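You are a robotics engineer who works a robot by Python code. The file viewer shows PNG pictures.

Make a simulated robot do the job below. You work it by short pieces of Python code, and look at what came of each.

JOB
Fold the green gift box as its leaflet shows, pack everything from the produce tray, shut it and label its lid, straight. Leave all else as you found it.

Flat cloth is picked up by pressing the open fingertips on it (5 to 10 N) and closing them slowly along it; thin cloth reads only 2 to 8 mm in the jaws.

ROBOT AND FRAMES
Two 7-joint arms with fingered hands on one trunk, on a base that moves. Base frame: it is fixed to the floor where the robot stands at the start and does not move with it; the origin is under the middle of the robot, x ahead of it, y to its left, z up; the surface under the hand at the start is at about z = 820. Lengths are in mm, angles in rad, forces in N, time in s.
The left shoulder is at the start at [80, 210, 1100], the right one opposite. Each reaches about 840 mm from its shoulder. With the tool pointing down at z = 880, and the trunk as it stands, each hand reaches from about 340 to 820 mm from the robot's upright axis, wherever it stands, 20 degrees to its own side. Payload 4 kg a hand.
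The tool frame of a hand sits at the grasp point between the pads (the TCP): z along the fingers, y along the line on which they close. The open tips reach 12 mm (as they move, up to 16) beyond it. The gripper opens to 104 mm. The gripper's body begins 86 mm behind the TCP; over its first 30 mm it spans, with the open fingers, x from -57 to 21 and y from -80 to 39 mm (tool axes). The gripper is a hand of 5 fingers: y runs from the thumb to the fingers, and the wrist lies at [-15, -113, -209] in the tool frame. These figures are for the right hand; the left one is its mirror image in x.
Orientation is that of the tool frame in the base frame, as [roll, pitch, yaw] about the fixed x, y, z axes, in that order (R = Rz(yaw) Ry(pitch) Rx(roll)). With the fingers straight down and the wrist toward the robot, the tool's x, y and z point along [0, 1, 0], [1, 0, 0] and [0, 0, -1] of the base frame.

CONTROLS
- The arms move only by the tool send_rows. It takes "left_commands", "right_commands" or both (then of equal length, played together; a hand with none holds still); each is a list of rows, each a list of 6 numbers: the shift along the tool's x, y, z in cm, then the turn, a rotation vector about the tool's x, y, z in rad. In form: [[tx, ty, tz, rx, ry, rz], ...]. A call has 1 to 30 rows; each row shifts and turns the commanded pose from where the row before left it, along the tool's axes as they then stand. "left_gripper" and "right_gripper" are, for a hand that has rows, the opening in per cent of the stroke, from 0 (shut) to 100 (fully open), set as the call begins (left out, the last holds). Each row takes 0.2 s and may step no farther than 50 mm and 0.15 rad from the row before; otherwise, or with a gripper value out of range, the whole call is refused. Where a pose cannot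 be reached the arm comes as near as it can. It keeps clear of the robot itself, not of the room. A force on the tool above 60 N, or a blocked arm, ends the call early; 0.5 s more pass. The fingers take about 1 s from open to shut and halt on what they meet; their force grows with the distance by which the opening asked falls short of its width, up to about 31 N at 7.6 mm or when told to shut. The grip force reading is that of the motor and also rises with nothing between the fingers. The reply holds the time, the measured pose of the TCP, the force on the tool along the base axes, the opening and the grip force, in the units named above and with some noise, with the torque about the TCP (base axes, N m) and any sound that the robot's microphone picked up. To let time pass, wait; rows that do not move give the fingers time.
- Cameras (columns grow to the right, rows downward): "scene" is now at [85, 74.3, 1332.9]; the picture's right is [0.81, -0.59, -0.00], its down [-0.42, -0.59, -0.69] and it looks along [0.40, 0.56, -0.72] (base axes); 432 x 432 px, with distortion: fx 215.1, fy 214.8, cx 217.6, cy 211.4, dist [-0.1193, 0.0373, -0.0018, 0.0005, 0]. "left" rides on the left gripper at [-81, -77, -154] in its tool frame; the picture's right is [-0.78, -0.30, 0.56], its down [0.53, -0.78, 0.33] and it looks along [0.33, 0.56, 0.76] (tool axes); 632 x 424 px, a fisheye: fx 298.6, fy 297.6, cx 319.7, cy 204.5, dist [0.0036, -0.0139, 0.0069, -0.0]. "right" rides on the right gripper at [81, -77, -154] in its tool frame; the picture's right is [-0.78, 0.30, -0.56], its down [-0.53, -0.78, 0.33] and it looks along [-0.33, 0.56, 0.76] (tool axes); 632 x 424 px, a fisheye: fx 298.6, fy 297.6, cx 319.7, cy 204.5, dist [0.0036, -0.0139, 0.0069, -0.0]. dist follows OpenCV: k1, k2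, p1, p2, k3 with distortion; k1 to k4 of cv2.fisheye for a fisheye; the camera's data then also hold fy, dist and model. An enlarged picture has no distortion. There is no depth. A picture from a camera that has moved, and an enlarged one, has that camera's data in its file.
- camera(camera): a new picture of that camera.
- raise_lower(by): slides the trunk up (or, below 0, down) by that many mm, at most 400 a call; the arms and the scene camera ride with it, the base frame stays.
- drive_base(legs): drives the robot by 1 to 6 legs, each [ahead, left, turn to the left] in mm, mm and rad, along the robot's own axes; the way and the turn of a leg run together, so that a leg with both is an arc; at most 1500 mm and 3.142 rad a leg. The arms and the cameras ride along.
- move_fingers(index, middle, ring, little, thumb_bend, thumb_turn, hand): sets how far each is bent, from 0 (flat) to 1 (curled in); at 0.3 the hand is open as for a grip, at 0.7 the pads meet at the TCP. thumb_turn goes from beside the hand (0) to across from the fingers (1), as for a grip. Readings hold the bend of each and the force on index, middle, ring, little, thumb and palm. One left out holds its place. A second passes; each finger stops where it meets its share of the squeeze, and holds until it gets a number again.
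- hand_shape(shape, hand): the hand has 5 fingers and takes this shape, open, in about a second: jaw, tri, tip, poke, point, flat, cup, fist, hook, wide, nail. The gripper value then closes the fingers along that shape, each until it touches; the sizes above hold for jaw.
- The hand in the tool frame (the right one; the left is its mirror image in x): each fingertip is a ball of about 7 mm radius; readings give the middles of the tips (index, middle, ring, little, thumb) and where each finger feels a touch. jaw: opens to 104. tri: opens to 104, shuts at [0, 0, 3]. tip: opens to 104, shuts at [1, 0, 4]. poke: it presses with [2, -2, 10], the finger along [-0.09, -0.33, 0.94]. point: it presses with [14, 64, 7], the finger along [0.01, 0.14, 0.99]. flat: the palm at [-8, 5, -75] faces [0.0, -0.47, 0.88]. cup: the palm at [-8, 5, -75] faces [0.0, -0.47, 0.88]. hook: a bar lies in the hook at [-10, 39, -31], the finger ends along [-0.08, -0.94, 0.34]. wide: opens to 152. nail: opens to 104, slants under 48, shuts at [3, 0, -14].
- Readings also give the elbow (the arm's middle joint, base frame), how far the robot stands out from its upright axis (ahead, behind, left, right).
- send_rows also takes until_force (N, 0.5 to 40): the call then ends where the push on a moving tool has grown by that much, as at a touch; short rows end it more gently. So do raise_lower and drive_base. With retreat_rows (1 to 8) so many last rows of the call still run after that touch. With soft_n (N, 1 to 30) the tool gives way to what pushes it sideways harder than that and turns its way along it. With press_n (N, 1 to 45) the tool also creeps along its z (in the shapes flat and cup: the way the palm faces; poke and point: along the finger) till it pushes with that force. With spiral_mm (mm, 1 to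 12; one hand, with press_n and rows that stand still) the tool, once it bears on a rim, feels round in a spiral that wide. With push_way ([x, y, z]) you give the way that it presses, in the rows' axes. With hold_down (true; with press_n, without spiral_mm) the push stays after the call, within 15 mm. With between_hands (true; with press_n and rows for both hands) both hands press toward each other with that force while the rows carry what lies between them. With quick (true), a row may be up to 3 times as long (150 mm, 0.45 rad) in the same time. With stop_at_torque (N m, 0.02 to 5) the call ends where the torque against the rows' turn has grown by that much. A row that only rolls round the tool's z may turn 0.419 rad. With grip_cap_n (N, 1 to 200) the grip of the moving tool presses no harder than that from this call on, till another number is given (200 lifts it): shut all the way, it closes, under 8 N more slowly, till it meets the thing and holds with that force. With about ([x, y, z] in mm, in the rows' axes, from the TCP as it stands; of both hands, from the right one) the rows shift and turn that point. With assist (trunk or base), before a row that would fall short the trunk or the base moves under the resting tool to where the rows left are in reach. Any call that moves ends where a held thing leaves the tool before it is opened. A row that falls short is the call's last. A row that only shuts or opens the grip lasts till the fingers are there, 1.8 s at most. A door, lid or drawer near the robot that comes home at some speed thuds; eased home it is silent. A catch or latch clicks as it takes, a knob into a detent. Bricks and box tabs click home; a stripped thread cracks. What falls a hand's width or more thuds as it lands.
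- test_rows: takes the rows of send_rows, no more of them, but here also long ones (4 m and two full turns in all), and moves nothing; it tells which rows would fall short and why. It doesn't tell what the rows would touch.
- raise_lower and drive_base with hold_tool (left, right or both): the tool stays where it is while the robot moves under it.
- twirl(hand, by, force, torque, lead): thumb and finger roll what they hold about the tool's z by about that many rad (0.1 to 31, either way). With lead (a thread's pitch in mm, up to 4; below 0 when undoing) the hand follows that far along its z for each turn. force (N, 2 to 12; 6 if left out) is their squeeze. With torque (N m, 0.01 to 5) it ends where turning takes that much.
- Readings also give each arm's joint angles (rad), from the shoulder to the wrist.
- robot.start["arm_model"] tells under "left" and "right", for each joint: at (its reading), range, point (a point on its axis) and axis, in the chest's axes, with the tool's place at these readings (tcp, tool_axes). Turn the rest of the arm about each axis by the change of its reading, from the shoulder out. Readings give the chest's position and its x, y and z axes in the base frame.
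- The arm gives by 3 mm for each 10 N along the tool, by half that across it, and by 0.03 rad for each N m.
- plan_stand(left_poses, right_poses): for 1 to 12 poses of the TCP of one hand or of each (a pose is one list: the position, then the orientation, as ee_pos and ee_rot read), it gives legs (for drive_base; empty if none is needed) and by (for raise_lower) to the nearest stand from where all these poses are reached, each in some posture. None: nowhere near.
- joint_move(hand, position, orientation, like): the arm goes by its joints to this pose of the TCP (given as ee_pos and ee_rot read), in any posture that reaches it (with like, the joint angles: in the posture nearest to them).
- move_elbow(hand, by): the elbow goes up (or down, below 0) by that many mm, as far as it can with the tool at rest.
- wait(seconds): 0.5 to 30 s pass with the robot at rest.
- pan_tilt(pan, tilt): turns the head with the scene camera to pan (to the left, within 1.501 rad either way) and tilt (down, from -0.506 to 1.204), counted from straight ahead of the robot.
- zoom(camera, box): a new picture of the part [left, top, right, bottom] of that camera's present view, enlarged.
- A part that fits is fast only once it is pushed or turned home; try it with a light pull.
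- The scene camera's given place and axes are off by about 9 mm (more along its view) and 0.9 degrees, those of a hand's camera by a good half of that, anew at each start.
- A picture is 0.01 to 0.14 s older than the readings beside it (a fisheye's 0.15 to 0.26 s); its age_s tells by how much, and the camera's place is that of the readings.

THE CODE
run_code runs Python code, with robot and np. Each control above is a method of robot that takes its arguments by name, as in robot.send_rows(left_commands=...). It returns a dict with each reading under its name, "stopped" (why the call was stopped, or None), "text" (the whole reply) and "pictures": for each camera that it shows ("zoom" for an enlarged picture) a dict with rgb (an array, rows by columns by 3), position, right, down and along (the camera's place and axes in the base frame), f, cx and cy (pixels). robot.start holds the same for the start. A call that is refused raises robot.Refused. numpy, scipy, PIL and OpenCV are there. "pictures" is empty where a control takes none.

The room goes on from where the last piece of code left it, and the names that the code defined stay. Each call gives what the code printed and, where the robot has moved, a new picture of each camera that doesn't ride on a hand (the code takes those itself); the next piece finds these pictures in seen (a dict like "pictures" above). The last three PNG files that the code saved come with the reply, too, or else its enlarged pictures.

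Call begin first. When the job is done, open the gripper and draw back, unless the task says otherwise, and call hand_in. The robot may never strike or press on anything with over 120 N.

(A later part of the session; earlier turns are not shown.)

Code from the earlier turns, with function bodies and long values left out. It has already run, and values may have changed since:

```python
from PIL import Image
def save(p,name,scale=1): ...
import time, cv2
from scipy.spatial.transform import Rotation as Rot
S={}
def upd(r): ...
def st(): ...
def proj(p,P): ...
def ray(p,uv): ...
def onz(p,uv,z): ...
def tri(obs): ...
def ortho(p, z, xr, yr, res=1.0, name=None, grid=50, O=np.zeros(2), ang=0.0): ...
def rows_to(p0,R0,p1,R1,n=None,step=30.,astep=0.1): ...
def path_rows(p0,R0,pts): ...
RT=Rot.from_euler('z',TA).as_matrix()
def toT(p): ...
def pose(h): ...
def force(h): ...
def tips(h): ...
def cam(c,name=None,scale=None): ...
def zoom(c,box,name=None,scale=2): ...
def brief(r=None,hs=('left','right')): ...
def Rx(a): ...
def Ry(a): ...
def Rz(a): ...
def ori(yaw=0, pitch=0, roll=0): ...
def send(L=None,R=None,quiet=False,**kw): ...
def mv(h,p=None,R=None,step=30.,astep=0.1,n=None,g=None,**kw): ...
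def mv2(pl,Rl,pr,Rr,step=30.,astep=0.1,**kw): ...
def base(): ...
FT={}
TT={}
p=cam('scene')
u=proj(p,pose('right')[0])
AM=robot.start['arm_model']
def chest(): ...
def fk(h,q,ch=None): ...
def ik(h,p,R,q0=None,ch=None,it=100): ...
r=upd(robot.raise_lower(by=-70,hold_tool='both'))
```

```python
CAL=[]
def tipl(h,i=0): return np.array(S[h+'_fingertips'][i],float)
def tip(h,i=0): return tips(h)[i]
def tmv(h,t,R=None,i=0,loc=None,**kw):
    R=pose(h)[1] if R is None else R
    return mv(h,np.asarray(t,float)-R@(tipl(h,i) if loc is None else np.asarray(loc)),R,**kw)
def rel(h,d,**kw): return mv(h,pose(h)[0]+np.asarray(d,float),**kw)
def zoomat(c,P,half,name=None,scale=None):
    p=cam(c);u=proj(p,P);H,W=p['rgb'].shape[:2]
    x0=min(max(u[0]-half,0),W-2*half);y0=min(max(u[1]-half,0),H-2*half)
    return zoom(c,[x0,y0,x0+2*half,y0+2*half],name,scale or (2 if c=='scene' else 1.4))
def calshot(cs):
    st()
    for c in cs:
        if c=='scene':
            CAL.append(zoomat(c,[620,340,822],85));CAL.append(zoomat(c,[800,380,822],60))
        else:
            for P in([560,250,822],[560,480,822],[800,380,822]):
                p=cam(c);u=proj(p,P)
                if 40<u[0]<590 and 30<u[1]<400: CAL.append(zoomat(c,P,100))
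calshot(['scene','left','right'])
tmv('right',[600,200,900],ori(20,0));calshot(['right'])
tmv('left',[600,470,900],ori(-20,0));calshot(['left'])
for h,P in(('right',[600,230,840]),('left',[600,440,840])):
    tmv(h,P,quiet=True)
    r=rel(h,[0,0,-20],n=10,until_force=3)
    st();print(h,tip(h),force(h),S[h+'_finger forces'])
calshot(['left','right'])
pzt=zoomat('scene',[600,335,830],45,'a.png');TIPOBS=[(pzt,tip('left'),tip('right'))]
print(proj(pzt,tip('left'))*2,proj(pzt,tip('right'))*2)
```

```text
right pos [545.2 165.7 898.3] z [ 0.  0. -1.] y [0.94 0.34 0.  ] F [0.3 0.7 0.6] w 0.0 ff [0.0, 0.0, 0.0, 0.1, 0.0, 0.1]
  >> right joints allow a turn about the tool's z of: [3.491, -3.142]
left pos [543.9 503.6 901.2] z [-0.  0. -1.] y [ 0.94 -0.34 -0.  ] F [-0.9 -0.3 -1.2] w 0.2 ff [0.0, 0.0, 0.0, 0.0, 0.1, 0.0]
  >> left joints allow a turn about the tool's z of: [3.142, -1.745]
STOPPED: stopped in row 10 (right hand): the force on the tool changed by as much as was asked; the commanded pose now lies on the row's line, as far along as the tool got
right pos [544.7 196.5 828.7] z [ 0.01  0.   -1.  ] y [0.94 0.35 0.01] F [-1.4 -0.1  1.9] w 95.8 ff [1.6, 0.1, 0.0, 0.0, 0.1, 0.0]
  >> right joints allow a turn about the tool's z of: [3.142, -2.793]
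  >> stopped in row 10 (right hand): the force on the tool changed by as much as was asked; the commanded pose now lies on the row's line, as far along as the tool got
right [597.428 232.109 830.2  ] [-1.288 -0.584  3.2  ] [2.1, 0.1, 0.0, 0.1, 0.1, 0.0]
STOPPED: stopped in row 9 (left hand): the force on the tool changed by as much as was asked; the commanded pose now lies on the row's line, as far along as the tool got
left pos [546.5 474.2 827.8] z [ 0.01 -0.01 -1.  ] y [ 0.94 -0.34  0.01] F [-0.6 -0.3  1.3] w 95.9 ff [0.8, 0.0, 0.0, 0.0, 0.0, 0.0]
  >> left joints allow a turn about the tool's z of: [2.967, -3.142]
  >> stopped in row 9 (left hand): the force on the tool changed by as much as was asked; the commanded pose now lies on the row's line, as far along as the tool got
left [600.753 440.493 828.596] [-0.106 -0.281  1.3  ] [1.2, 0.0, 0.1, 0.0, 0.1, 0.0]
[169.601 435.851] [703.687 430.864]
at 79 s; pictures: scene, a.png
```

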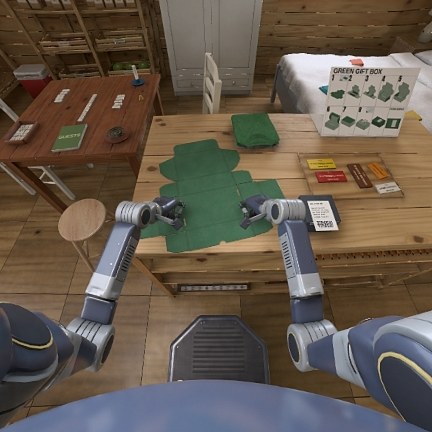

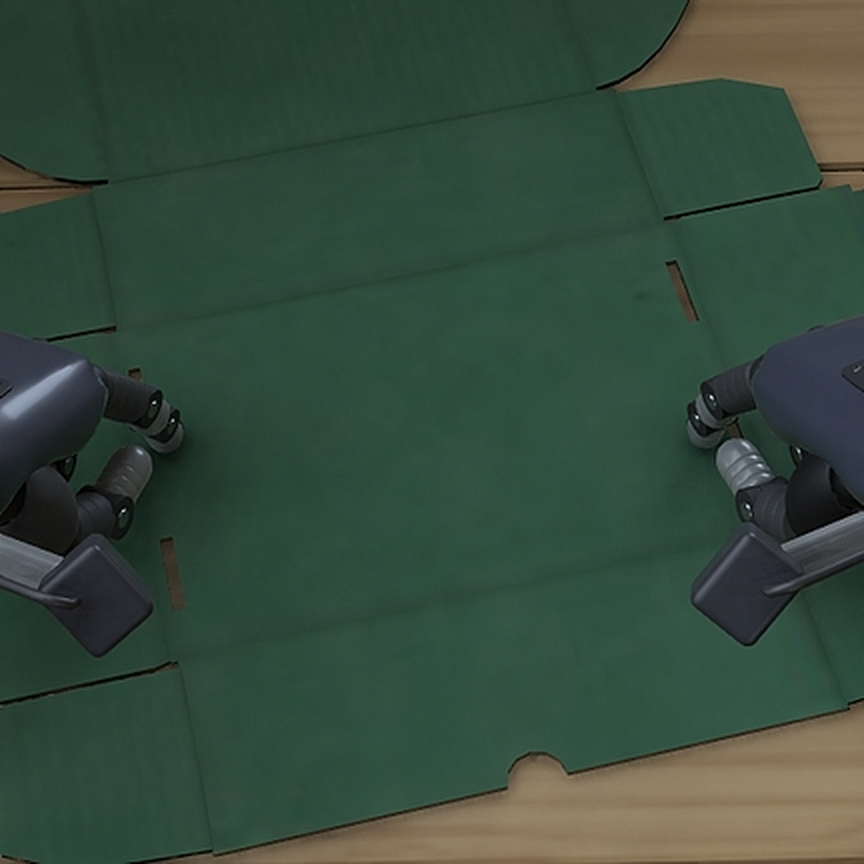

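```python
from scipy.optimize import least_squares
ref=CAL[0]
XR=(380,1050);YR=(20,690);res=0.5
def green(im):
    im=im.astype(np.float32)+3;return np.clip((im[...,1]-im[...,0])/(im[...,1]+im[...,0]),-0.1,0.2)
def ovalid(p):
    q=dict(p);q['rgb']=np.full(p['rgb'].shape,255,np.uint8);return ortho(q,822,XR,YR,res,grid=0)[...,0]>250
G0=green(ortho(ref,822,XR,YR,res,grid=0))
C=cv2.goodFeaturesToTrack(cv2.GaussianBlur(G0,(0,0),2),60,0.05,25,blockSize=11)[:,0]
C=[c for c in C if 60<c[0]<G0.shape[1]-60 and 60<c[1]<G0.shape[0]-60 and not(c[0]>900 and c[1]<260)]
LM0=np.array([[XR[1]-c[1]*res,YR[1]-c[0]*res] for c in C]);print(len(C))
OBS=[]
for k,p in enumerate(CAL):
    G=green(ortho(p,822,XR,YR,res,grid=0));V=ovalid(p);n=0
    for j,c in enumerate(C):
        x,y=int(c[0]),int(c[1]);w=24;s=30
        if not V[y-w-s:y+w+s+1,x-w-s:x+w+s+1].all():continue
        m=cv2.matchTemplate(G[y-w-s:y+w+s+1,x-w-s:x+w+s+1],G0[y-w:y+w+1,x-w:x+w+1],cv2.TM_CCOEFF_NORMED)
        _,mx,_,l=cv2.minMaxLoc(m)
        if mx>0.85 and 0<l[0]<2*s and 0<l[1]<2*s:
            P=np.array([XR[1]-(y+l[1]-s)*res,YR[1]-(x+l[0]-s)*res,822]);OBS.append((k,j,proj(p,P)));n+=1
    print(k,p['cam'],n,end='; ')
def corr(p,c):
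    q=dict(p);M=np.array([p['right'],p['down'],p['along']]).T
    q['position']=p['position']+M@c[:3];M2=M@Rot.from_rotvec(c[3:]).as_matrix()
    q['right'],q['down'],q['along']=M2.T;return q
names=['scene','left','right']
TO=[(pzt,TIPOBS[0][1],np.array([166,435])/2),(pzt,TIPOBS[0][2],np.array([704,431])/2)]
def resid(x):
    cs={n:x[6*i:6*i+6] for i,n in enumerate(names)};L=x[18:].reshape(-1,2)
    Q=[corr(p,cs[p['cam']]) for p in CAL];out=[]
    for k,j,uv in OBS:
        out+=list((onz(Q[k],uv,822)[0,:2]-L[j])/0.8)
    for p,P,uv in TO: out+=list((onz(corr(p,cs['scene']),uv,P[2])[0,:2]-P[:2])/1.0)
    for n in names: out+=list(cs[n][:3]/(6 if n=='scene' else 3.5))+list(cs[n][3:]/(0.01 if n=='scene' else 0.006))
    out+=list((L-LM0).ravel()/50)
    return np.array(out)
x0=np.r_[np.zeros(18),LM0.ravel()]
print('\n',np.median(np.abs(resid(x0)[:2*len(OBS)])))
sol=least_squares(resid,x0,loss='soft_l1',x_scale=np.r_[np.tile([1,1,1,.002,.002,.002],3),np.ones(LM0.size)],max_nfev=15)
print(np.median(np.abs(sol.fun[:2*len(OBS)])),np.percentile(np.abs(sol.fun[:2*len(OBS)]),90));print(sol.x[:18].reshape(3,6));print((sol.x[18:].reshape(-1,2)-LM0).mean(0))
```

```text
46
0 scene 46; 1 scene 19; 2 left 5; 3 left 10; 4 left 3; 5 right 18; 6 right 31; 7 right 15; 8 right 2; 9 right 6; 10 left 4; 11 left 4; 12 left 0; 13 left 1; 14 left 0; 15 right 0; 
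 1.2361113421932757
0.2594586209781369 0.9170582839958286
[[-2.563 -1.476  7.04  -0.002  0.004  0.002]
 [-5.351 -3.242 -5.06   0.013  0.001 -0.002]
 [ 0.402 -0.639 -2.764  0.002  0.    -0.005]]
[-0.668 -0.982]
at 79 s; pictures: none, as the robot has not moved
```

```python
CC={n:sol.x[6*i:6*i+6].copy() for i,n in enumerate(names)}
def cam(c,name=None,scale=None):
    p=corr(toT(robot.camera(camera=c)['pictures'][c]),CC[c]);p['cam']=c
    if name: save(p,name,scale or (2 if c=='scene' else 1.5))
    return p
def zoom(c,box,name=None,scale=2):
    p=corr(toT(robot.zoom(camera=c,box=[int(round(b)) for b in box])['pictures']['zoom']),CC[c]);p['cam']=c
    if name: save(p,name,scale)
    return p
ref2=corr(CAL[0],CC['scene'])
ortho(ref2,822,(-170,400),(-300,300),0.5,'a.png',20,O=np.array([607.,334.]),ang=np.radians(12.6))
r=send([[0,0,0.1,0,0,0]]*2,[[0,0,0.1,0,0,0]]*2);st();brief()
```

```text
left pos [546.4 473.1 827.5] z [ 0.01 -0.   -1.  ] y [ 0.94 -0.34  0.01] F [-1.   0.2  3.6] w 95.8 ff [3.8, 0.0, 0.1, 0.1, 0.1, 0.1]
right pos [544.7 194.6 827.6] z [ 0.01  0.01 -1.  ] y [0.94 0.34 0.01] F [-0.3  0.2  1.6] w 96.0 ff [2.0, 0.1, 0.0, 0.0, 0.1, 0.0]
  >> left joints allow a turn about the tool's z of: [2.967, -3.142]
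  >> right joints allow a turn about the tool's z of: [3.142, -2.793]
left pos [546.5 473.1 827.6] z [ 0.01 -0.   -1.  ] y [ 0.94 -0.34  0.01] F [-0.9  0.4  4.9] w 0.0 ff [4.0, 0.1, 0.0, 0.1, 0.0, 0.0]
right pos [544.7 194.5 827.8] z [ 0.01  0.01 -1.  ] y [0.94 0.34 0.01] F [-0.3  0.1  3.4] w 0.0 ff [2.2, 0.1, 0.1, 0.0, 0.0, 0.0]
at 81 s; pictures: scene, a.png
```

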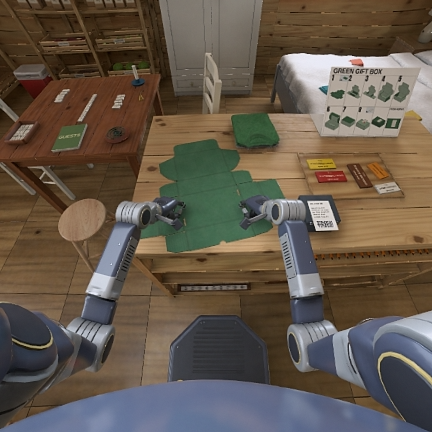

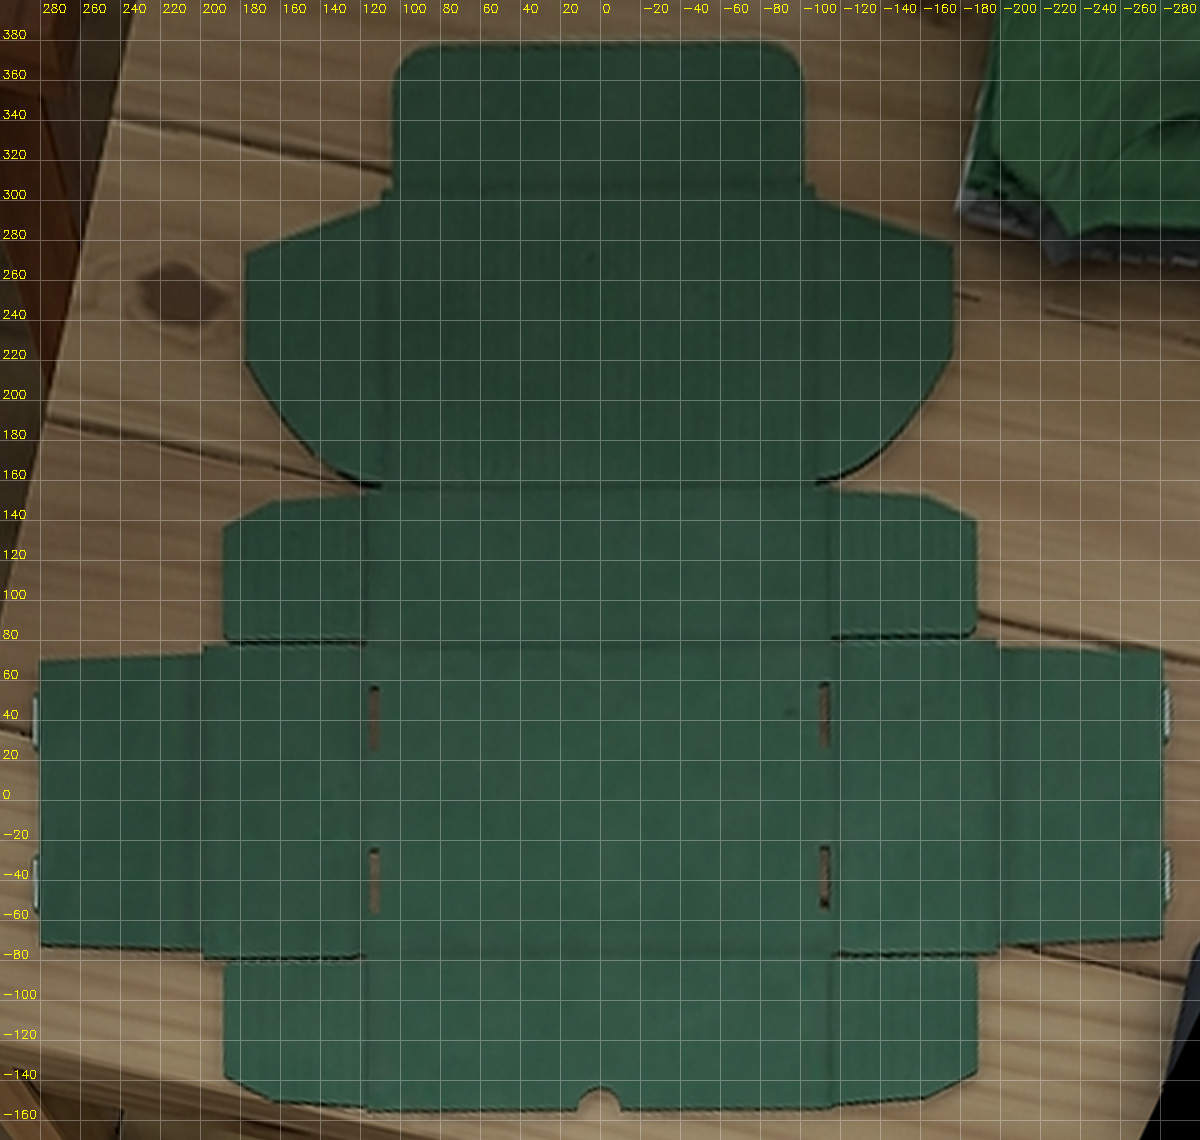

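```python
def drag(hs,c0,c1,dang,n=12,**kw):
    rows={}
    for h in hs:
        p,R=pose(h);pts=[]
        for i in range(1,n+1):
            s=i/n;Q=Rz(dang*s);c=np.r_[np.array(c0)*(1-s)+np.array(c1)*s,0]
            pts.append((c+Q@(p-np.r_[c0,0]),Q@R))
        rows[h]=[[0.]*6]*2+path_rows(p,R,pts)
    return send(rows.get('left'),rows.get('right'),**kw)
r=drag(['left','right'],[607.5,333.5],[600,355],-13,press_n=5)
mv2(pose('left')[0]+[0,0,50],pose('left')[1],pose('right')[0]+[0,0,50],pose('right')[1])
def top(name='a.png',c=(700,355),half=85,xr=(400,1020),yr=(30,680),z=822,res=0.7):
    p=zoomat('scene',[c[0],c[1],z],half);ortho(p,z,xr,yr,res,name,50);return p
p=top()
```

```text
left pos [570.3 502.9 826.2] z [ 0.01 -0.01 -1.  ] y [ 0.84 -0.54  0.01] F [ 0.1 -1.4  3.1] w 0.0 ff [3.9, 0.0, 0.0, 0.0, 0.0, 0.1]
right pos [510.3 233.4 825.8] z [ 0.02  0.01 -1.  ] y [0.99 0.12 0.02] F [ 2.5 -2.   5.8] w 96.0 ff [5.5, 0.0, 0.0, 0.1, 0.1, 0.0]
  >> left joints allow a turn about the tool's z of: [2.094, -3.316]
  >> right joints allow a turn about the tool's z of: [2.967, -3.316]
left pos [573.9 506.7 873.9] z [ 0.01 -0.   -1.  ] y [ 0.84 -0.54  0.01] F [1.3 0.6 0.9] w 96.0 ff [0.0, 0.0, 0.0, 0.1, 0.1, 0.0]
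right pos [508.9 235.1 872. ] z [ 0.01  0.   -1.  ] y [0.99 0.13 0.01] F [ 0.3 -0.1  0. ] w 0.2 ff [0.1, 0.0, 0.0, 0.0, 0.1, 0.0]
  >> left joints allow a turn about the tool's z of: [2.618, -2.269]
  >> right joints allow a turn about the tool's z of: [3.142, -3.665]
at 85 s; pictures: scene, a.png
```

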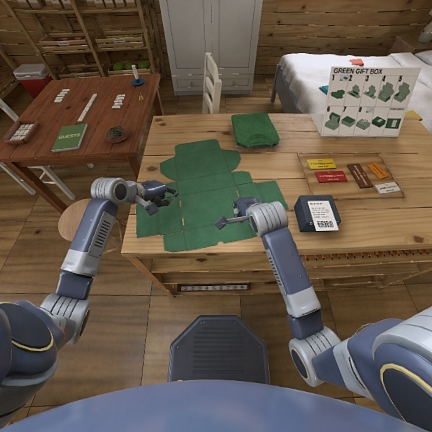

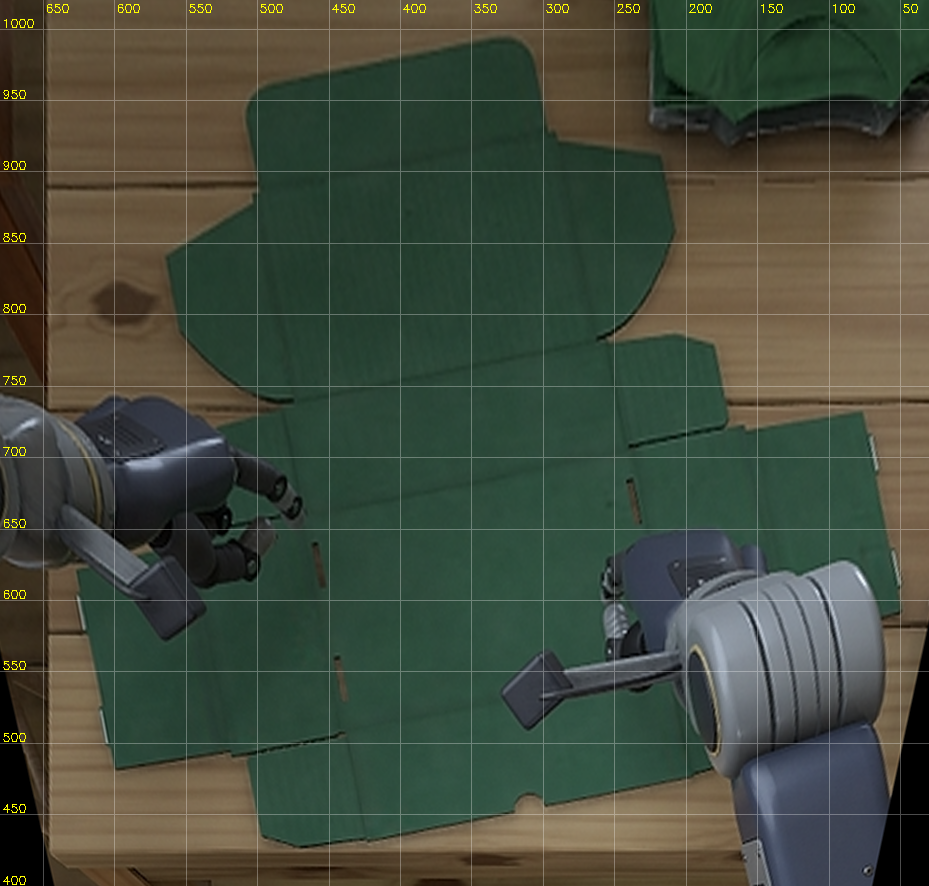

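```python
def fingers(h,n=1,**kw):
    for i in range(n): r=upd(robot.move_fingers(hand=h,**kw))
    return r
for h in('left','right'):
    fingers(h,index=0.1);print(S[h+'_bend'],S[h+'_fingertips'])
def tmv2(tl,Rl,tr,Rr,**kw):
    return mv2(np.asarray(tl,float)-Rl@tipl('left'),Rl,np.asarray(tr,float)-Rr@tipl('right'),Rr,**kw)
tmv2([590,425,850],ori(-20,-5),[625,245,850],ori(30,-5))
for h in('left','right'):
    rel(h,[0,0,-26],n=8,until_force=3,quiet=True);print(tip(h),force(h),S[h+'_finger forces'])
r=drag(['left','right'],[607.5,335.5],[600,355],-11.5,press_n=5)
print(tip('left'),tip('right'))
p=top()
```

```text
[0.1, 1.0, 1.0, 1.0, 0.99, 0.87] [[-9.9, 86.2, -13.9], [9.3, -7.4, -58.6], [24.2, -10.5, -62.2], [36.9, -10.0, -65.5], [-18.8, 30.8, -26.9]]
[0.1, 1.0, 1.0, 1.0, 0.98, 0.87] [[9.9, 86.6, -14.3], [-9.6, -7.3, -57.1], [-25.2, -10.3, -62.6], [-37.9, -10.1, -66.4], [17.9, 31.1, -27.0]]
left pos [511.3 464.4 846.4] z [-0.08  0.02 -1.  ] y [ 0.93 -0.35 -0.08] F [-0.3 -0.3 -0.1] w 42.1 ff [0.0, 0.1, 0.0, 0.0, 0.0, 0.0]
right pos [554.4 192.1 842.7] z [-0.08 -0.04 -1.  ] y [ 0.86  0.5  -0.09] F [ 0.5 -0.5 -0.1] w 42.2 ff [0.1, 0.0, 0.0, 0.0, 0.1, 0.0]
  >> left joints allow a turn about the tool's z of: [3.142, -1.745]
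  >> right joints allow a turn about the tool's z of: [2.967, -1.92]
[590.509 424.185 828.879] [ 1.625 -1.36   2.9  ] [2.7, 0.0, 0.0, 0.0, 0.0, 0.1]
[625.978 243.491 827.633] [ 0.14 -0.48  1.8 ] [1.8, 0.0, 0.1, 0.0, 0.0, 0.1]
left pos [533.8 497.6 819.7] z [-0.06  0.03 -1.  ] y [ 0.84 -0.53 -0.07] F [-1.8  0.7  3.1] w 42.5 ff [4.2, 0.0, 0.0, 0.0, 0.0, 0.1]
right pos [523.  223.7 821.5] z [-0.06 -0.02 -1.  ] y [ 0.95  0.3  -0.06] F [ 2.6 -1.2  5.5] w 41.5 ff [6.2, 0.0, 0.0, 0.1, 0.1, 0.0]
  >> left joints allow a turn about the tool's z of: [2.618, -3.316]
  >> right joints allow a turn about the tool's z of: [2.967, -2.618]
[601.135 441.484 827.473] [601.832 256.277 828.168]
at 96 s; pictures: scene, a.png
```

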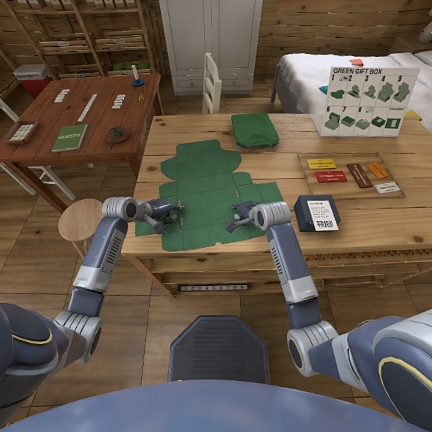

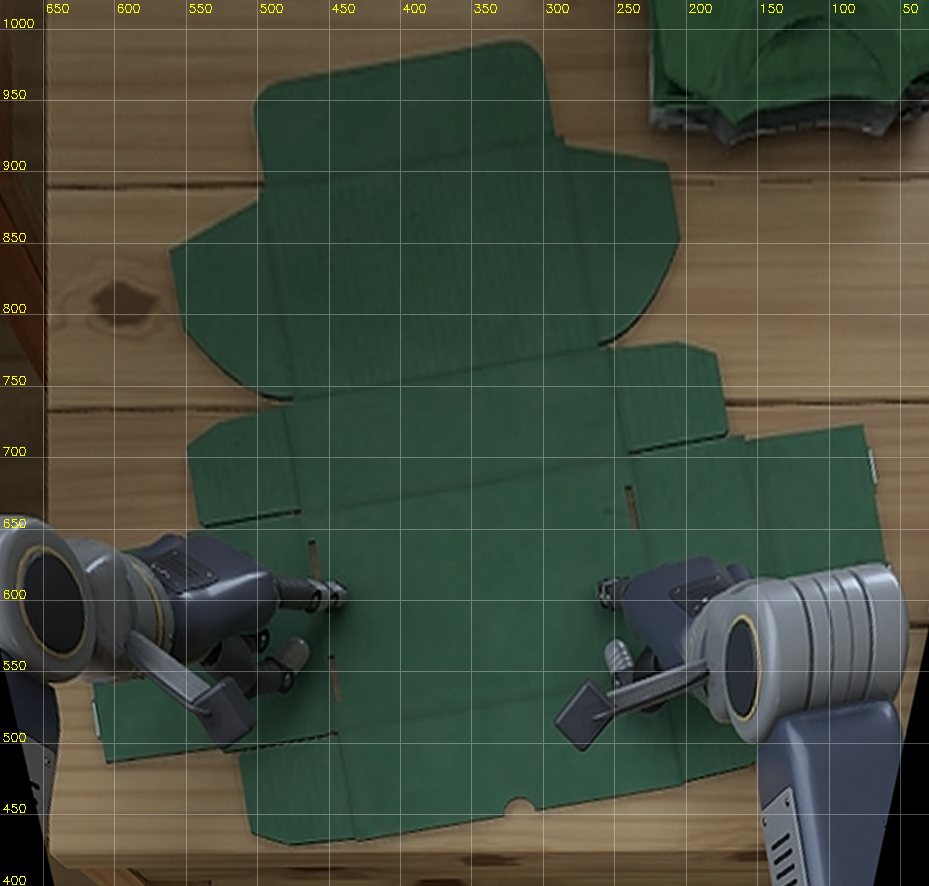

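```python
def mir(poly): return [(x,-y) for x,y in poly]
PAN={} # name:(parent,hinge point,axis,polygon)
PAN['bot']=(None,None,None,[(-77.5,-119.5),(77.5,-119.5),(77.5,119.5),(-77.5,119.5)])
PAN['F']=('bot',(-77.5,0),(0,1,0),[(-77.5,-116.5),(-155,-116.5),(-155,-11),(-145,-4),(-145,4),(-155,11),(-155,116.5),(-77.5,116.5)])
PAN['B']=('bot',(77.5,0),(0,-1,0),[(77.5,-116.5),(156.5,-116.5),(156.5,116.5),(77.5,116.5)])
PAN['lid']=('B',(156.5,0),(0,-1,0),[(156.5,-109),(307,-109),(307,109),(156.5,109)])
PAN['tuck']=('lid',(307,0),(0,-1,0),[(307,-103),(360,-103),(373,-97),(379,-84),(379,84),(373,97),(360,103),(307,103)])
for s,n in((1,'L'),(-1,'R')):
    m=(lambda p:p) if s==1 else mir
    PAN['eF'+n]=('F',(0,116.5*s),(s,0,0),m([(-80,116.5),(-80,186),(-83,189),(-137,189),(-150,164),(-153,116.5)]))
    PAN['eB'+n]=('B',(0,116.5*s),(s,0,0),m([(80,116.5),(80,186),(83,189),(138,189),(151,164),(154,116.5)]))
    PAN['S'+n]=('bot',(0,119.5*s),(s,0,0),m([(-78,119.5),(-78,198),(78,198),(78,119.5)]))
    PAN['T'+n]=('S'+n,(0,198*s),(s,0,0),m([(-74,198),(-74,204),(74,204),(74,198)]))
    PAN['I'+n]=('T'+n,(0,204*s),(s,0,0),m([(-74,204),(-71,281),(-53,281),(-52,284),(-28,284),(-27,281),(27,281),(28,284),(52,284),(53,281),(71,281),(74,204)]))
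    PAN['d'+n]=('lid',(0,109*s),(s,0,0),m([(158,109),(161,122),(170,138),(190,157),(220,177),(276,177),(300,109)]))
BOX=dict(x=605.,y=340.,a=9.7);ANG={k:0. for k in PAN}
def Bp(x,y,z=0,box=None):
    b=box or BOX;return np.array([b['x'],b['y'],820.])+Rz(b['a'])@np.array([x,y,z],float)
def toB(P,box=None):
    b=box or BOX;return (np.asarray(P)-np.array([b['x'],b['y'],820.]))@Rz(b['a'])
def Bo(yaw=0,pitch=0,roll=0): return ori(yaw+BOX['a'],pitch,roll)
def ptf(n,ang):
    par,hp,ax,_=PAN[n]
    if par is None: return np.eye(3),np.zeros(3)
    R0,t0=ptf(par,ang);R=Rot.from_rotvec(np.array(ax)*np.radians(ang[n])).as_matrix();h=np.array([hp[0],hp[1],1.])
    return R0@R,R0@(h-R@h)+t0
def ppt(n,xy,ang=None,box=None,z=1.):
    R,t=ptf(n,ang or ANG);return Bp(*(R@np.array([xy[0],xy[1],z])+t),box=box)
def ppoly(n,ang=None,box=None,z=1.):
    R,t=ptf(n,ang or ANG);b=box or BOX
    P=np.array([[x,y,z] for x,y in PAN[n][3]])@R.T+t
    return P@Rz(b['a']).T+np.array([b['x'],b['y'],820.])
def overlay(p,name,scale=2,ang=None,box=None,only=None):
    im=np.array(Image.fromarray(p['rgb'].astype(np.uint8)).resize((int(p['rgb'].shape[1]*scale),int(p['rgb'].shape[0]*scale)),Image.LANCZOS));ov=im.copy()
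    for n in only or PAN:
        P=ppoly(n,ang,box);Q=np.concatenate([np.linspace(P[i],P[(i+1)%len(P)],6) for i in range(len(P))])
        u=(proj(p,Q)+0.5)*scale-0.5
        if np.abs(u).max()<2e4: cv2.polylines(ov,[(u*16).astype(np.int32)],True,(255,230,0),1,cv2.LINE_AA,4)
    Image.fromarray(cv2.addWeighted(ov,0.5,im,0.5,0)).save(name)
def gmask(p):
    im=p['rgb'].astype(np.float32)+3;return ((im[...,1]-im[...,0])/(im[...,1]+im[...,0])>0.13)&(im[...,1]>im[...,2]*1.05)
def render(p,ang,box,ss=2):
    H,W=p['rgb'].shape[:2];m=np.zeros((H*ss,W*ss),np.uint8)
    for n in PAN:
        P=ppoly(n,ang,box,1.5)
        if ((P-p['position'])@p['along']).min()<20: continue
        u=(proj(p,P)+0.5)*ss-0.5;cv2.fillPoly(m,[(u*16).astype(np.int32)],255,cv2.LINE_8,4)
    return cv2.resize(m,(W,H),interpolation=cv2.INTER_AREA)/255.
def fit(ps,keys,verbose=True):
    from scipy.optimize import minimize
    T=[]
    for p in ps:
        im=p['rgb'].astype(np.float32)+3
        g=gmask(p);wood=(im[...,0]>im[...,2]*1.25)&(im[...,0]>im[...,1]*1.05)
        T.append(g*1.0-wood*1.0)
    def un(x):
        a=dict(ANG);b=dict(BOX)
        for k,v in zip(keys,x):
            if k=='a': b[k]=v/3
            else: (b if k in b else a)[k]=v
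        return a,b
    def cost(x):
        a,b=un(x);return -sum((render(p,a,b)*t).sum() for p,t in zip(ps,T))
    x=np.array([BOX[k]*(3 if k=='a' else 1) if k in BOX else ANG[k] for k in keys],float)
    for sz in(5,1.5):
        x=minimize(cost,x,method='Nelder-Mead',options=dict(initial_simplex=np.r_[[x],x+np.eye(len(x))*sz],xatol=0.1,fatol=1,maxfev=120*len(x))).x
    a,b=un(x);ANG.update(a);BOX.update(b)
    if verbose: print({k:round(float(v),1) for k,v in BOX.items()},{k:round(float(ANG[k]),1) for k in keys if k in ANG})
mv2(pose('left')[0]+[0,0,60],pose('left')[1],pose('right')[0]+[0,0,60],pose('right')[1],quiet=True)
tmv2([480,620,950],ori(-20,0),[520,130,960],ori(30,0))
p=zoomat('scene',[680,350,822],90);t=time.time();fit([p],['x','y','a']);print(time.time()-t);overlay(p,'a.png',2.5)
```

```text
left pos [398.8 656.7 936.5] z [ 0.  0. -1.] y [ 0.94 -0.34  0.  ] F [-0.4  0.5 -0.4] w 42.4 ff [0.0, 0.0, 0.1, 0.1, 0.1, 0.1]
right pos [456.9  86.7 955.1] z [-0.  0. -1.] y [ 0.86  0.5  -0.  ] F [ 0.2 -0.9 -0.3] w 36.0 ff [0.0, 0.0, 0.0, 0.0, 0.0, 0.0]
  >> left joints allow a turn about the tool's z of: [3.316, -1.745]
  >> right joints allow a turn about the tool's z of: [4.363, -0.524]
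{'x': 604.5, 'y': 341.2, 'a': 9.7} {}
0.6941895484924316
at 99 s; pictures: scene, a.png
```

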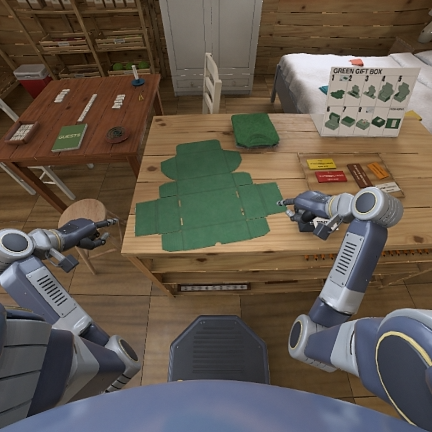

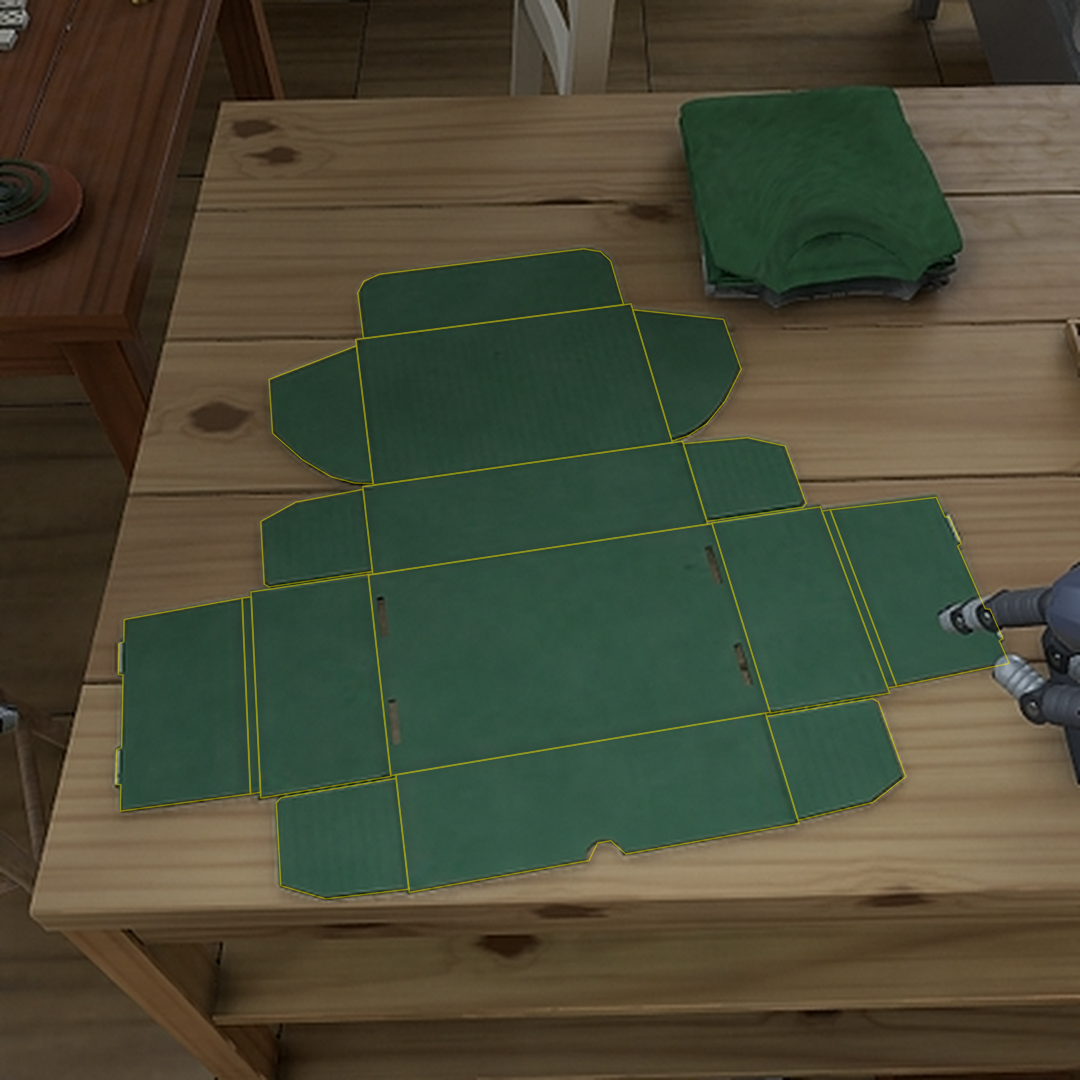

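```python
upd(robot.hand_shape(shape='nail',hand='right'))
mv('right',[560,330,960],ori(75,0,0),g=42)
mv('right',n=3,g=42,quiet=True)
print(S['right_bend'],S['right_fingertips'],S['right_gripper_width'])
mv('right',[520,330,1000],ori(85,0,-40))
p=zoomat('scene',pose('right')[0]+[0,0,30],40,'a.png')
fingers('right',2,index=0.0)
print(S['right_bend'],S['right_fingertips'],S['right_gripper_width'])
p=zoomat('scene',pose('right')[0]+[0,0,30],45,'b.png')
```

```text
right pos [565.1 330.3 960.2] z [ 0.   -0.01 -1.  ] y [ 0.26  0.97 -0.01] F [0.5 0.1 0.6] w 42.9 ff [0.1, 0.0, 0.0, 0.0, 0.1, 0.1]
  >> right joints allow a turn about the tool's z of: [3.491, -1.571]
[0.62, 0.93, 0.95, 0.96, 0.41, 1.0] [[1.1, 28.9, -13.5], [-9.0, -4.2, -46.8], [-25.0, -7.1, -55.4], [-35.9, -8.0, -62.3], [0.7, -29.3, -14.3]] 42.9
right pos [ 518.6  329.3 1001.2] z [ 0.64 -0.06 -0.77] y [0.09 1.   0.  ] F [-0.2 -0.9 -0.1] w 42.9 ff [0.1, 0.1, 0.0, 0.1, 0.1, 0.0]
  >> right joints allow a turn about the tool's z of: [4.363, -3.665]
[0.04, 0.93, 0.95, 0.96, 0.41, 1.0] [[10.7, 91.8, -21.3], [-9.0, -4.2, -46.8], [-25.0, -7.1, -55.4], [-35.9, -8.0, -62.3], [1.1, -29.5, -15.4]] 107.6
at 108 s; pictures: scene, a.png, b.png
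```

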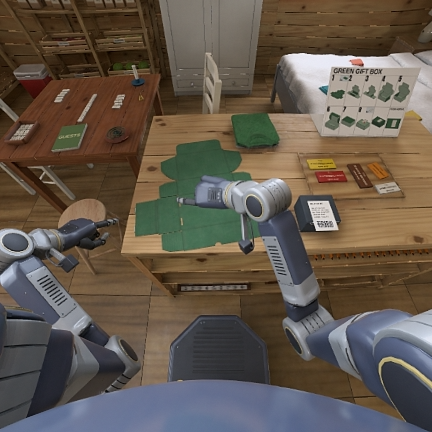

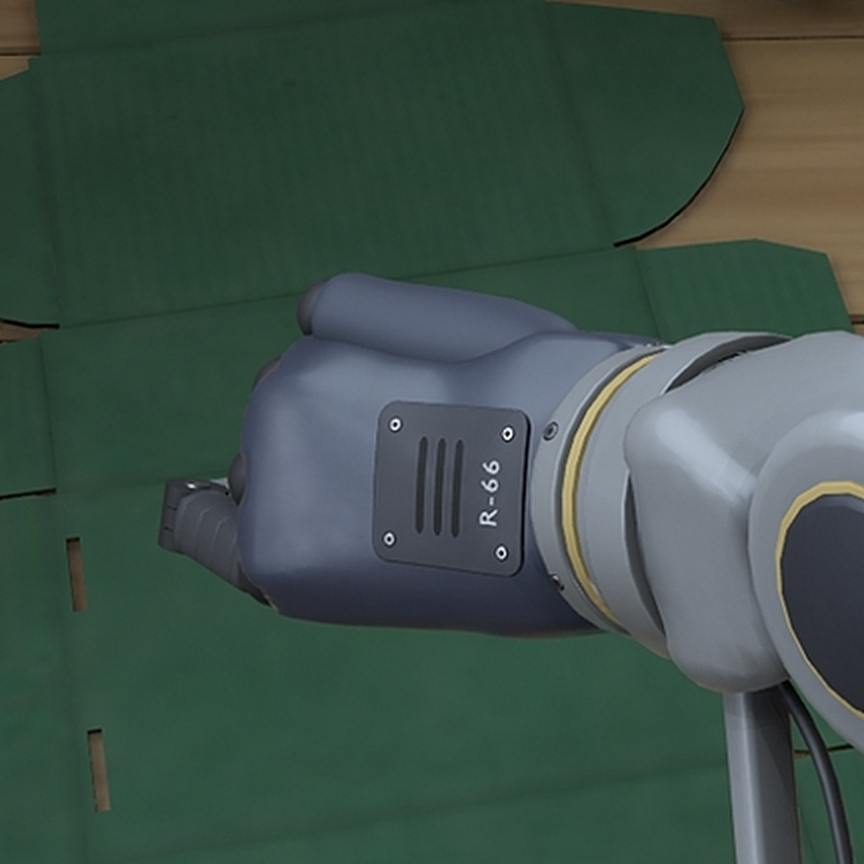

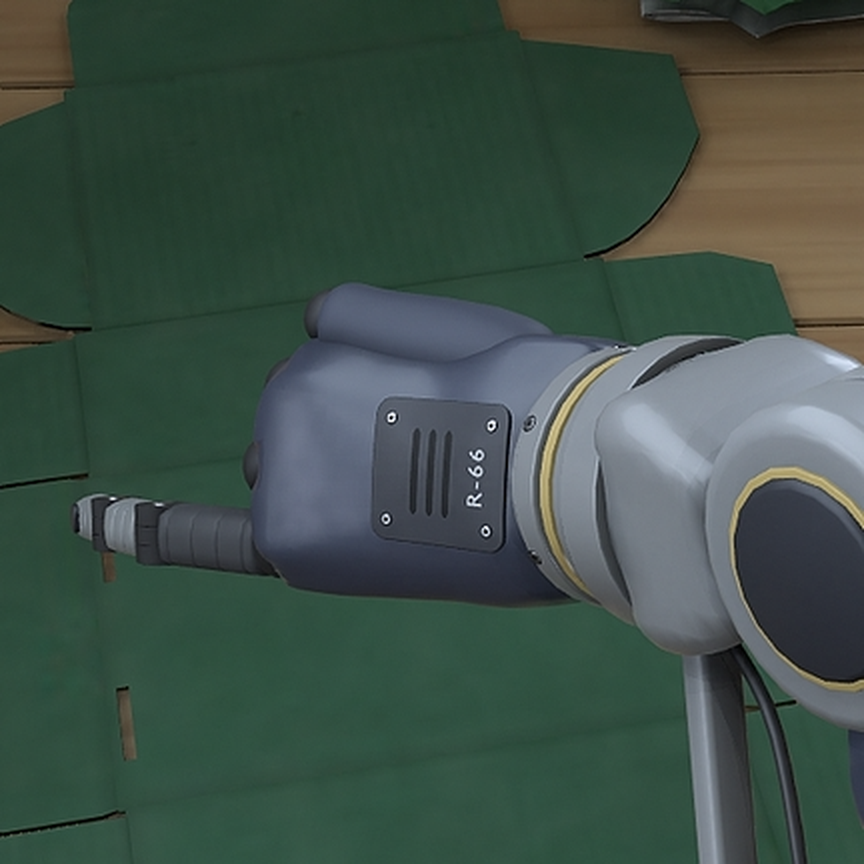

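```python
mv('right',[440,330,1000],ori(85,0,35),g=42)
mv('right',n=5,g=42,quiet=True)
print(S['right_bend'],S['right_fingertips'],S['right_joint angles'])
p=zoomat('scene',pose('right')[0]+[20,0,20],36,'a.png')
def tooloverlay(p,h,name,scale=2,x=0):
    im=np.array(Image.open(name));P,R=pose(h)
    for y in range(-100,101,20):
        u=(proj(p,P+np.array([[x,y,-100],[x,y,20]])@R.T)+.5)*scale;cv2.line(im,tuple(u[0].astype(int)),tuple(u[1].astype(int)),(255,255,0) if y==0 else (120,120,120),1)
    for z in range(-100,21,20):
        u=(proj(p,P+np.array([[x,-100,z],[x,100,z]])@R.T)+.5)*scale;cv2.line(im,tuple(u[0].astype(int)),tuple(u[1].astype(int)),(255,255,0) if z==0 else (120,120,120),1)
    Image.fromarray(im).save(name)
tooloverlay(p,'right','a.png')
cam('left','b.png')
```

```text
right pos [441.2 329.  998.5] z [-0.57  0.04 -0.82] y [ 0.08  1.   -0.01] F [ 0.1 -0.4 -0.2] w 43.1 ff [0.1, 0.0, 0.0, 0.0, 0.0, 0.1]
  >> right joints allow a turn about the tool's z of: [3.142, -0.873]
[0.62, 0.93, 0.95, 0.96, 0.41, 1.0] [[1.8, 29.3, -14.3], [-9.0, -4.2, -46.8], [-25.0, -7.1, -55.4], [-35.9, -8.0, -62.3], [1.4, -30.2, -14.8]] [-0.091, 0.705, -0.22, 1.251, 1.08, -2.011, -0.593]
at 112 s; pictures: scene, a.png, b.png
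```

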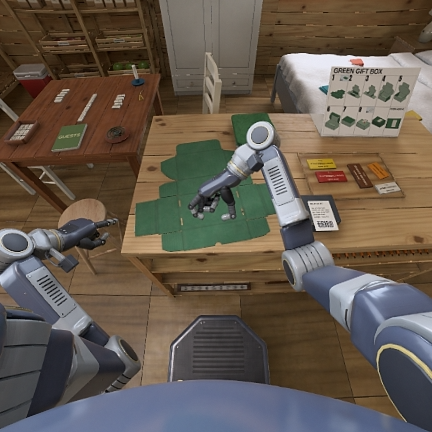

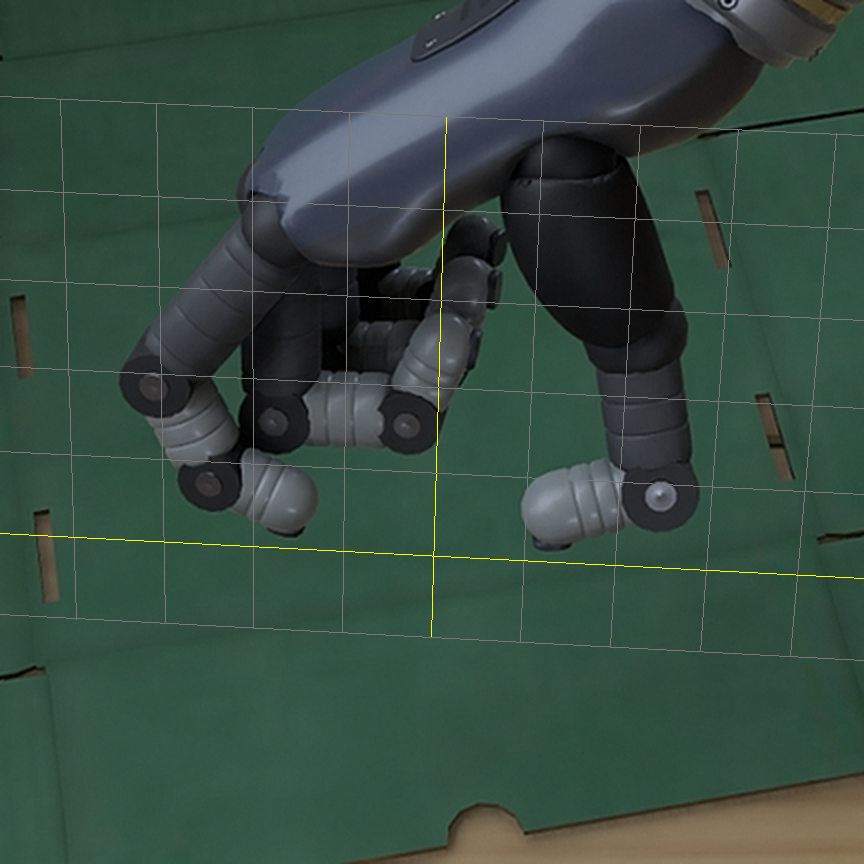

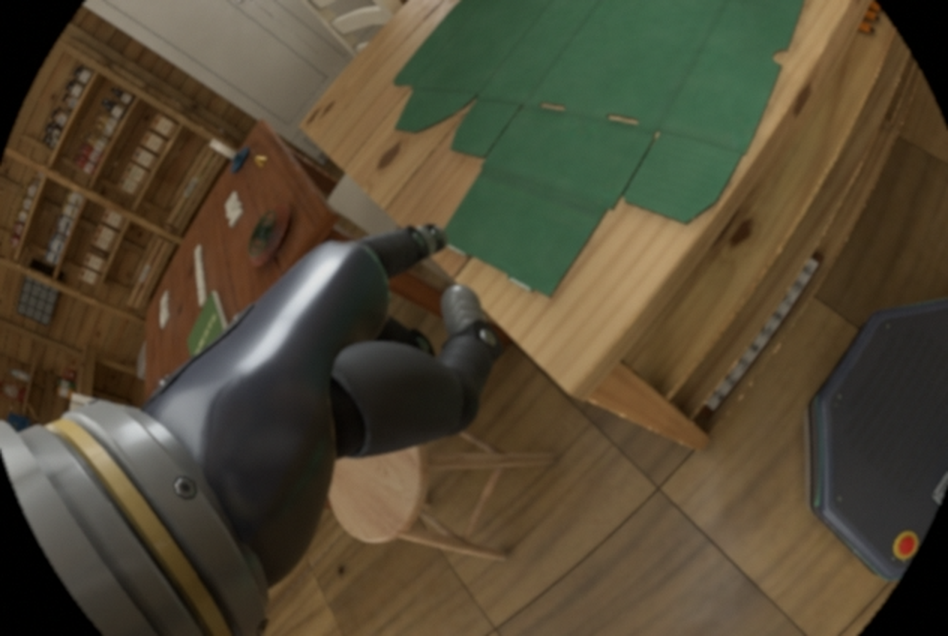

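```python
Z6=[[0.]*6]
def hold(h,P,R,f=8):
    tmv(h,np.array(P)+[0,0,25],R,quiet=True)
    rel(h,[0,0,-24],n=6,until_force=2,quiet=True)
    r=send(**{('L' if h=='left' else 'R'):Z6*4},press_n=f,hold_down=True,quiet=True)
    print('hold',h,toB(tip(h)).round(1),force(h).round(1),S[h+'_finger forces'],r.get('stopped'))
mv('right',[440,260,960],ori(30,0,0),quiet=True)
fingers('right',2,index=0.0)
upd(robot.hand_shape(shape='point',hand='left'))
tmv('left',Bp(30,50,90),Bo(-70,0));print(S['left_joint angles'])
hold('left',Bp(30,50,9),Bo(-70,0))
tmv('right',Bp(-170,-60,30),Bo(0,0),i=4);print(S['right_joint angles'],S['right_fingertips'])
r=rel('right',[0,0,-26],n=10,until_force=2)
r=send(R=Z6*3,press_n=3)
print(toB(tips('right')))
zoomat('right',tip('right',4),50,'a.png')
```

```text
left pos [607.3 453.9 908.6] z [-0.  0. -1.] y [ 0.5  -0.87 -0.  ] F [ 0.   0.  -0.1] w 0.1 ff [0.0, 0.0, 0.0, 0.0, 0.0, 0.0]
  >> left joints allow a turn about the tool's z of: [1.396, -3.491]
[0.611, 0.768, -0.951, 1.264, 1.047, -1.26, -0.771]
hold left [29.4 51.2  8.3] [-1.1  0.7  6.3] [6.0, 0.0, 0.0, 0.0, 0.1, 0.0] None
right pos [477.5 257.  835.3] z [-0. -0. -1.] y [ 0.99  0.17 -0.  ] F [-0.8  0.1 -0.3] w 111.6 ff [0.0, 0.0, 0.1, 0.0, 0.0, 0.1]
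  >> right joints allow a turn about the tool's z of: [1.571, -3.665]
[0.079, -0.014, -0.504, 1.74, -0.171, -1.103, 0.269] [[11.0, 95.9, -24.7], [-9.0, -4.2, -46.8], [-25.0, -7.1, -55.4], [-35.9, -8.0, -62.3], [1.4, -30.2, -14.8]]
STOPPED: stopped in row 10 (right hand): the force on the tool changed by as much as was asked; the commanded pose now lies on the row's line, as far along as the tool got
right pos [477.6 256.6 814.2] z [-0. -0. -1.] y [ 0.99  0.17 -0.  ] F [0.7 0.5 0.7] w 111.5 ff [0.0, 0.1, 0.0, 0.0, 0.8, 0.0]
  >> right joints allow a turn about the tool's z of: [2.967, -3.491]
  >> stopped in row 10 (right hand): the force on the tool changed by as much as was asked; the commanded pose now lies on the row's line, as far along as the tool got
right pos [477.9 256.7 814. ] z [-0. -0. -1.] y [ 0.99  0.17 -0.  ] F [-0.5 -0.1  3.8] w 111.5 ff [0.0, 0.1, 0.0, 0.1, 3.2, 0.1]
  >> right joints allow a turn about the tool's z of: [2.967, -3.491]
[[ -43.021  -51.18    18.344]
 [-143.096  -70.878   40.824]
 [-146.01   -86.861   49.45 ]
 [-146.916  -97.752   56.364]
 [-169.182  -60.437    8.907]]
at 130 s; pictures: scene, a.png
```

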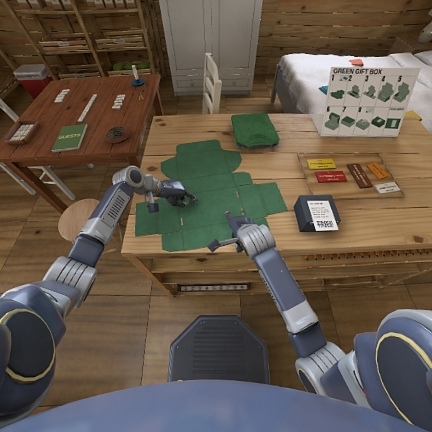

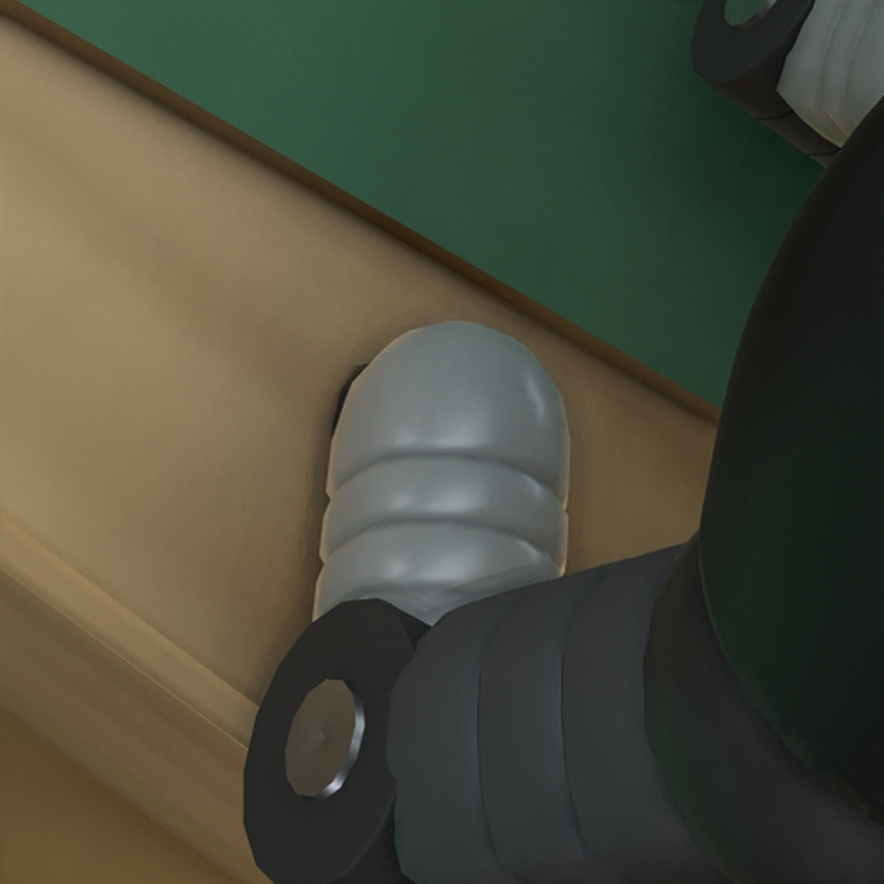

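```python
def Bd(x,y,z=0): return Rz(BOX['a'])@np.array([x,y,z],float)
def drow(h,d,n=1):
    R=pose(h)[1];return [list(map(float,R.T@np.asarray(d,float)/10/n))+[0.,0.,0.]]*n
def go(h,rows,**kw): return send(**{('L' if h=='left' else 'R'):rows},**kw)
for i in range(4):
    r=go('right',drow('right',Bd(4,0),2),press_n=3,quiet=True)
    print(toB(tip('right',4)).round(1),force('right').round(1),S['right_finger forces'],force('left').round(1),r['stopped'])
zoomat('right',tip('right',4),50,'a.png')
```

```text
[-166.5  -60.3    7.9] [-0.9 -0.1  3.9] [0.0, 0.0, 0.1, 0.1, 3.9, 0.0] [-1.   1.6  8.5] None
[-162.   -60.1    8. ] [-1.  -0.5  2.2] [0.0, 0.1, 0.1, 0.0, 3.2, 0.0] [-1.2  1.5  8.3] None
[-158.4  -59.2    7.8] [-4.6 -1.2  4.3] [0.0, 0.0, 0.1, 0.1, 6.1, 0.1] [-0.9  0.5  8.8] None
[-156.8  -61.2    6.5] [-5.3 -1.8  3.7] [0.1, 0.0, 0.1, 0.0, 6.9, 0.0] [0.4 0.7 7.4] None
at 134 s; pictures: scene, a.png
```

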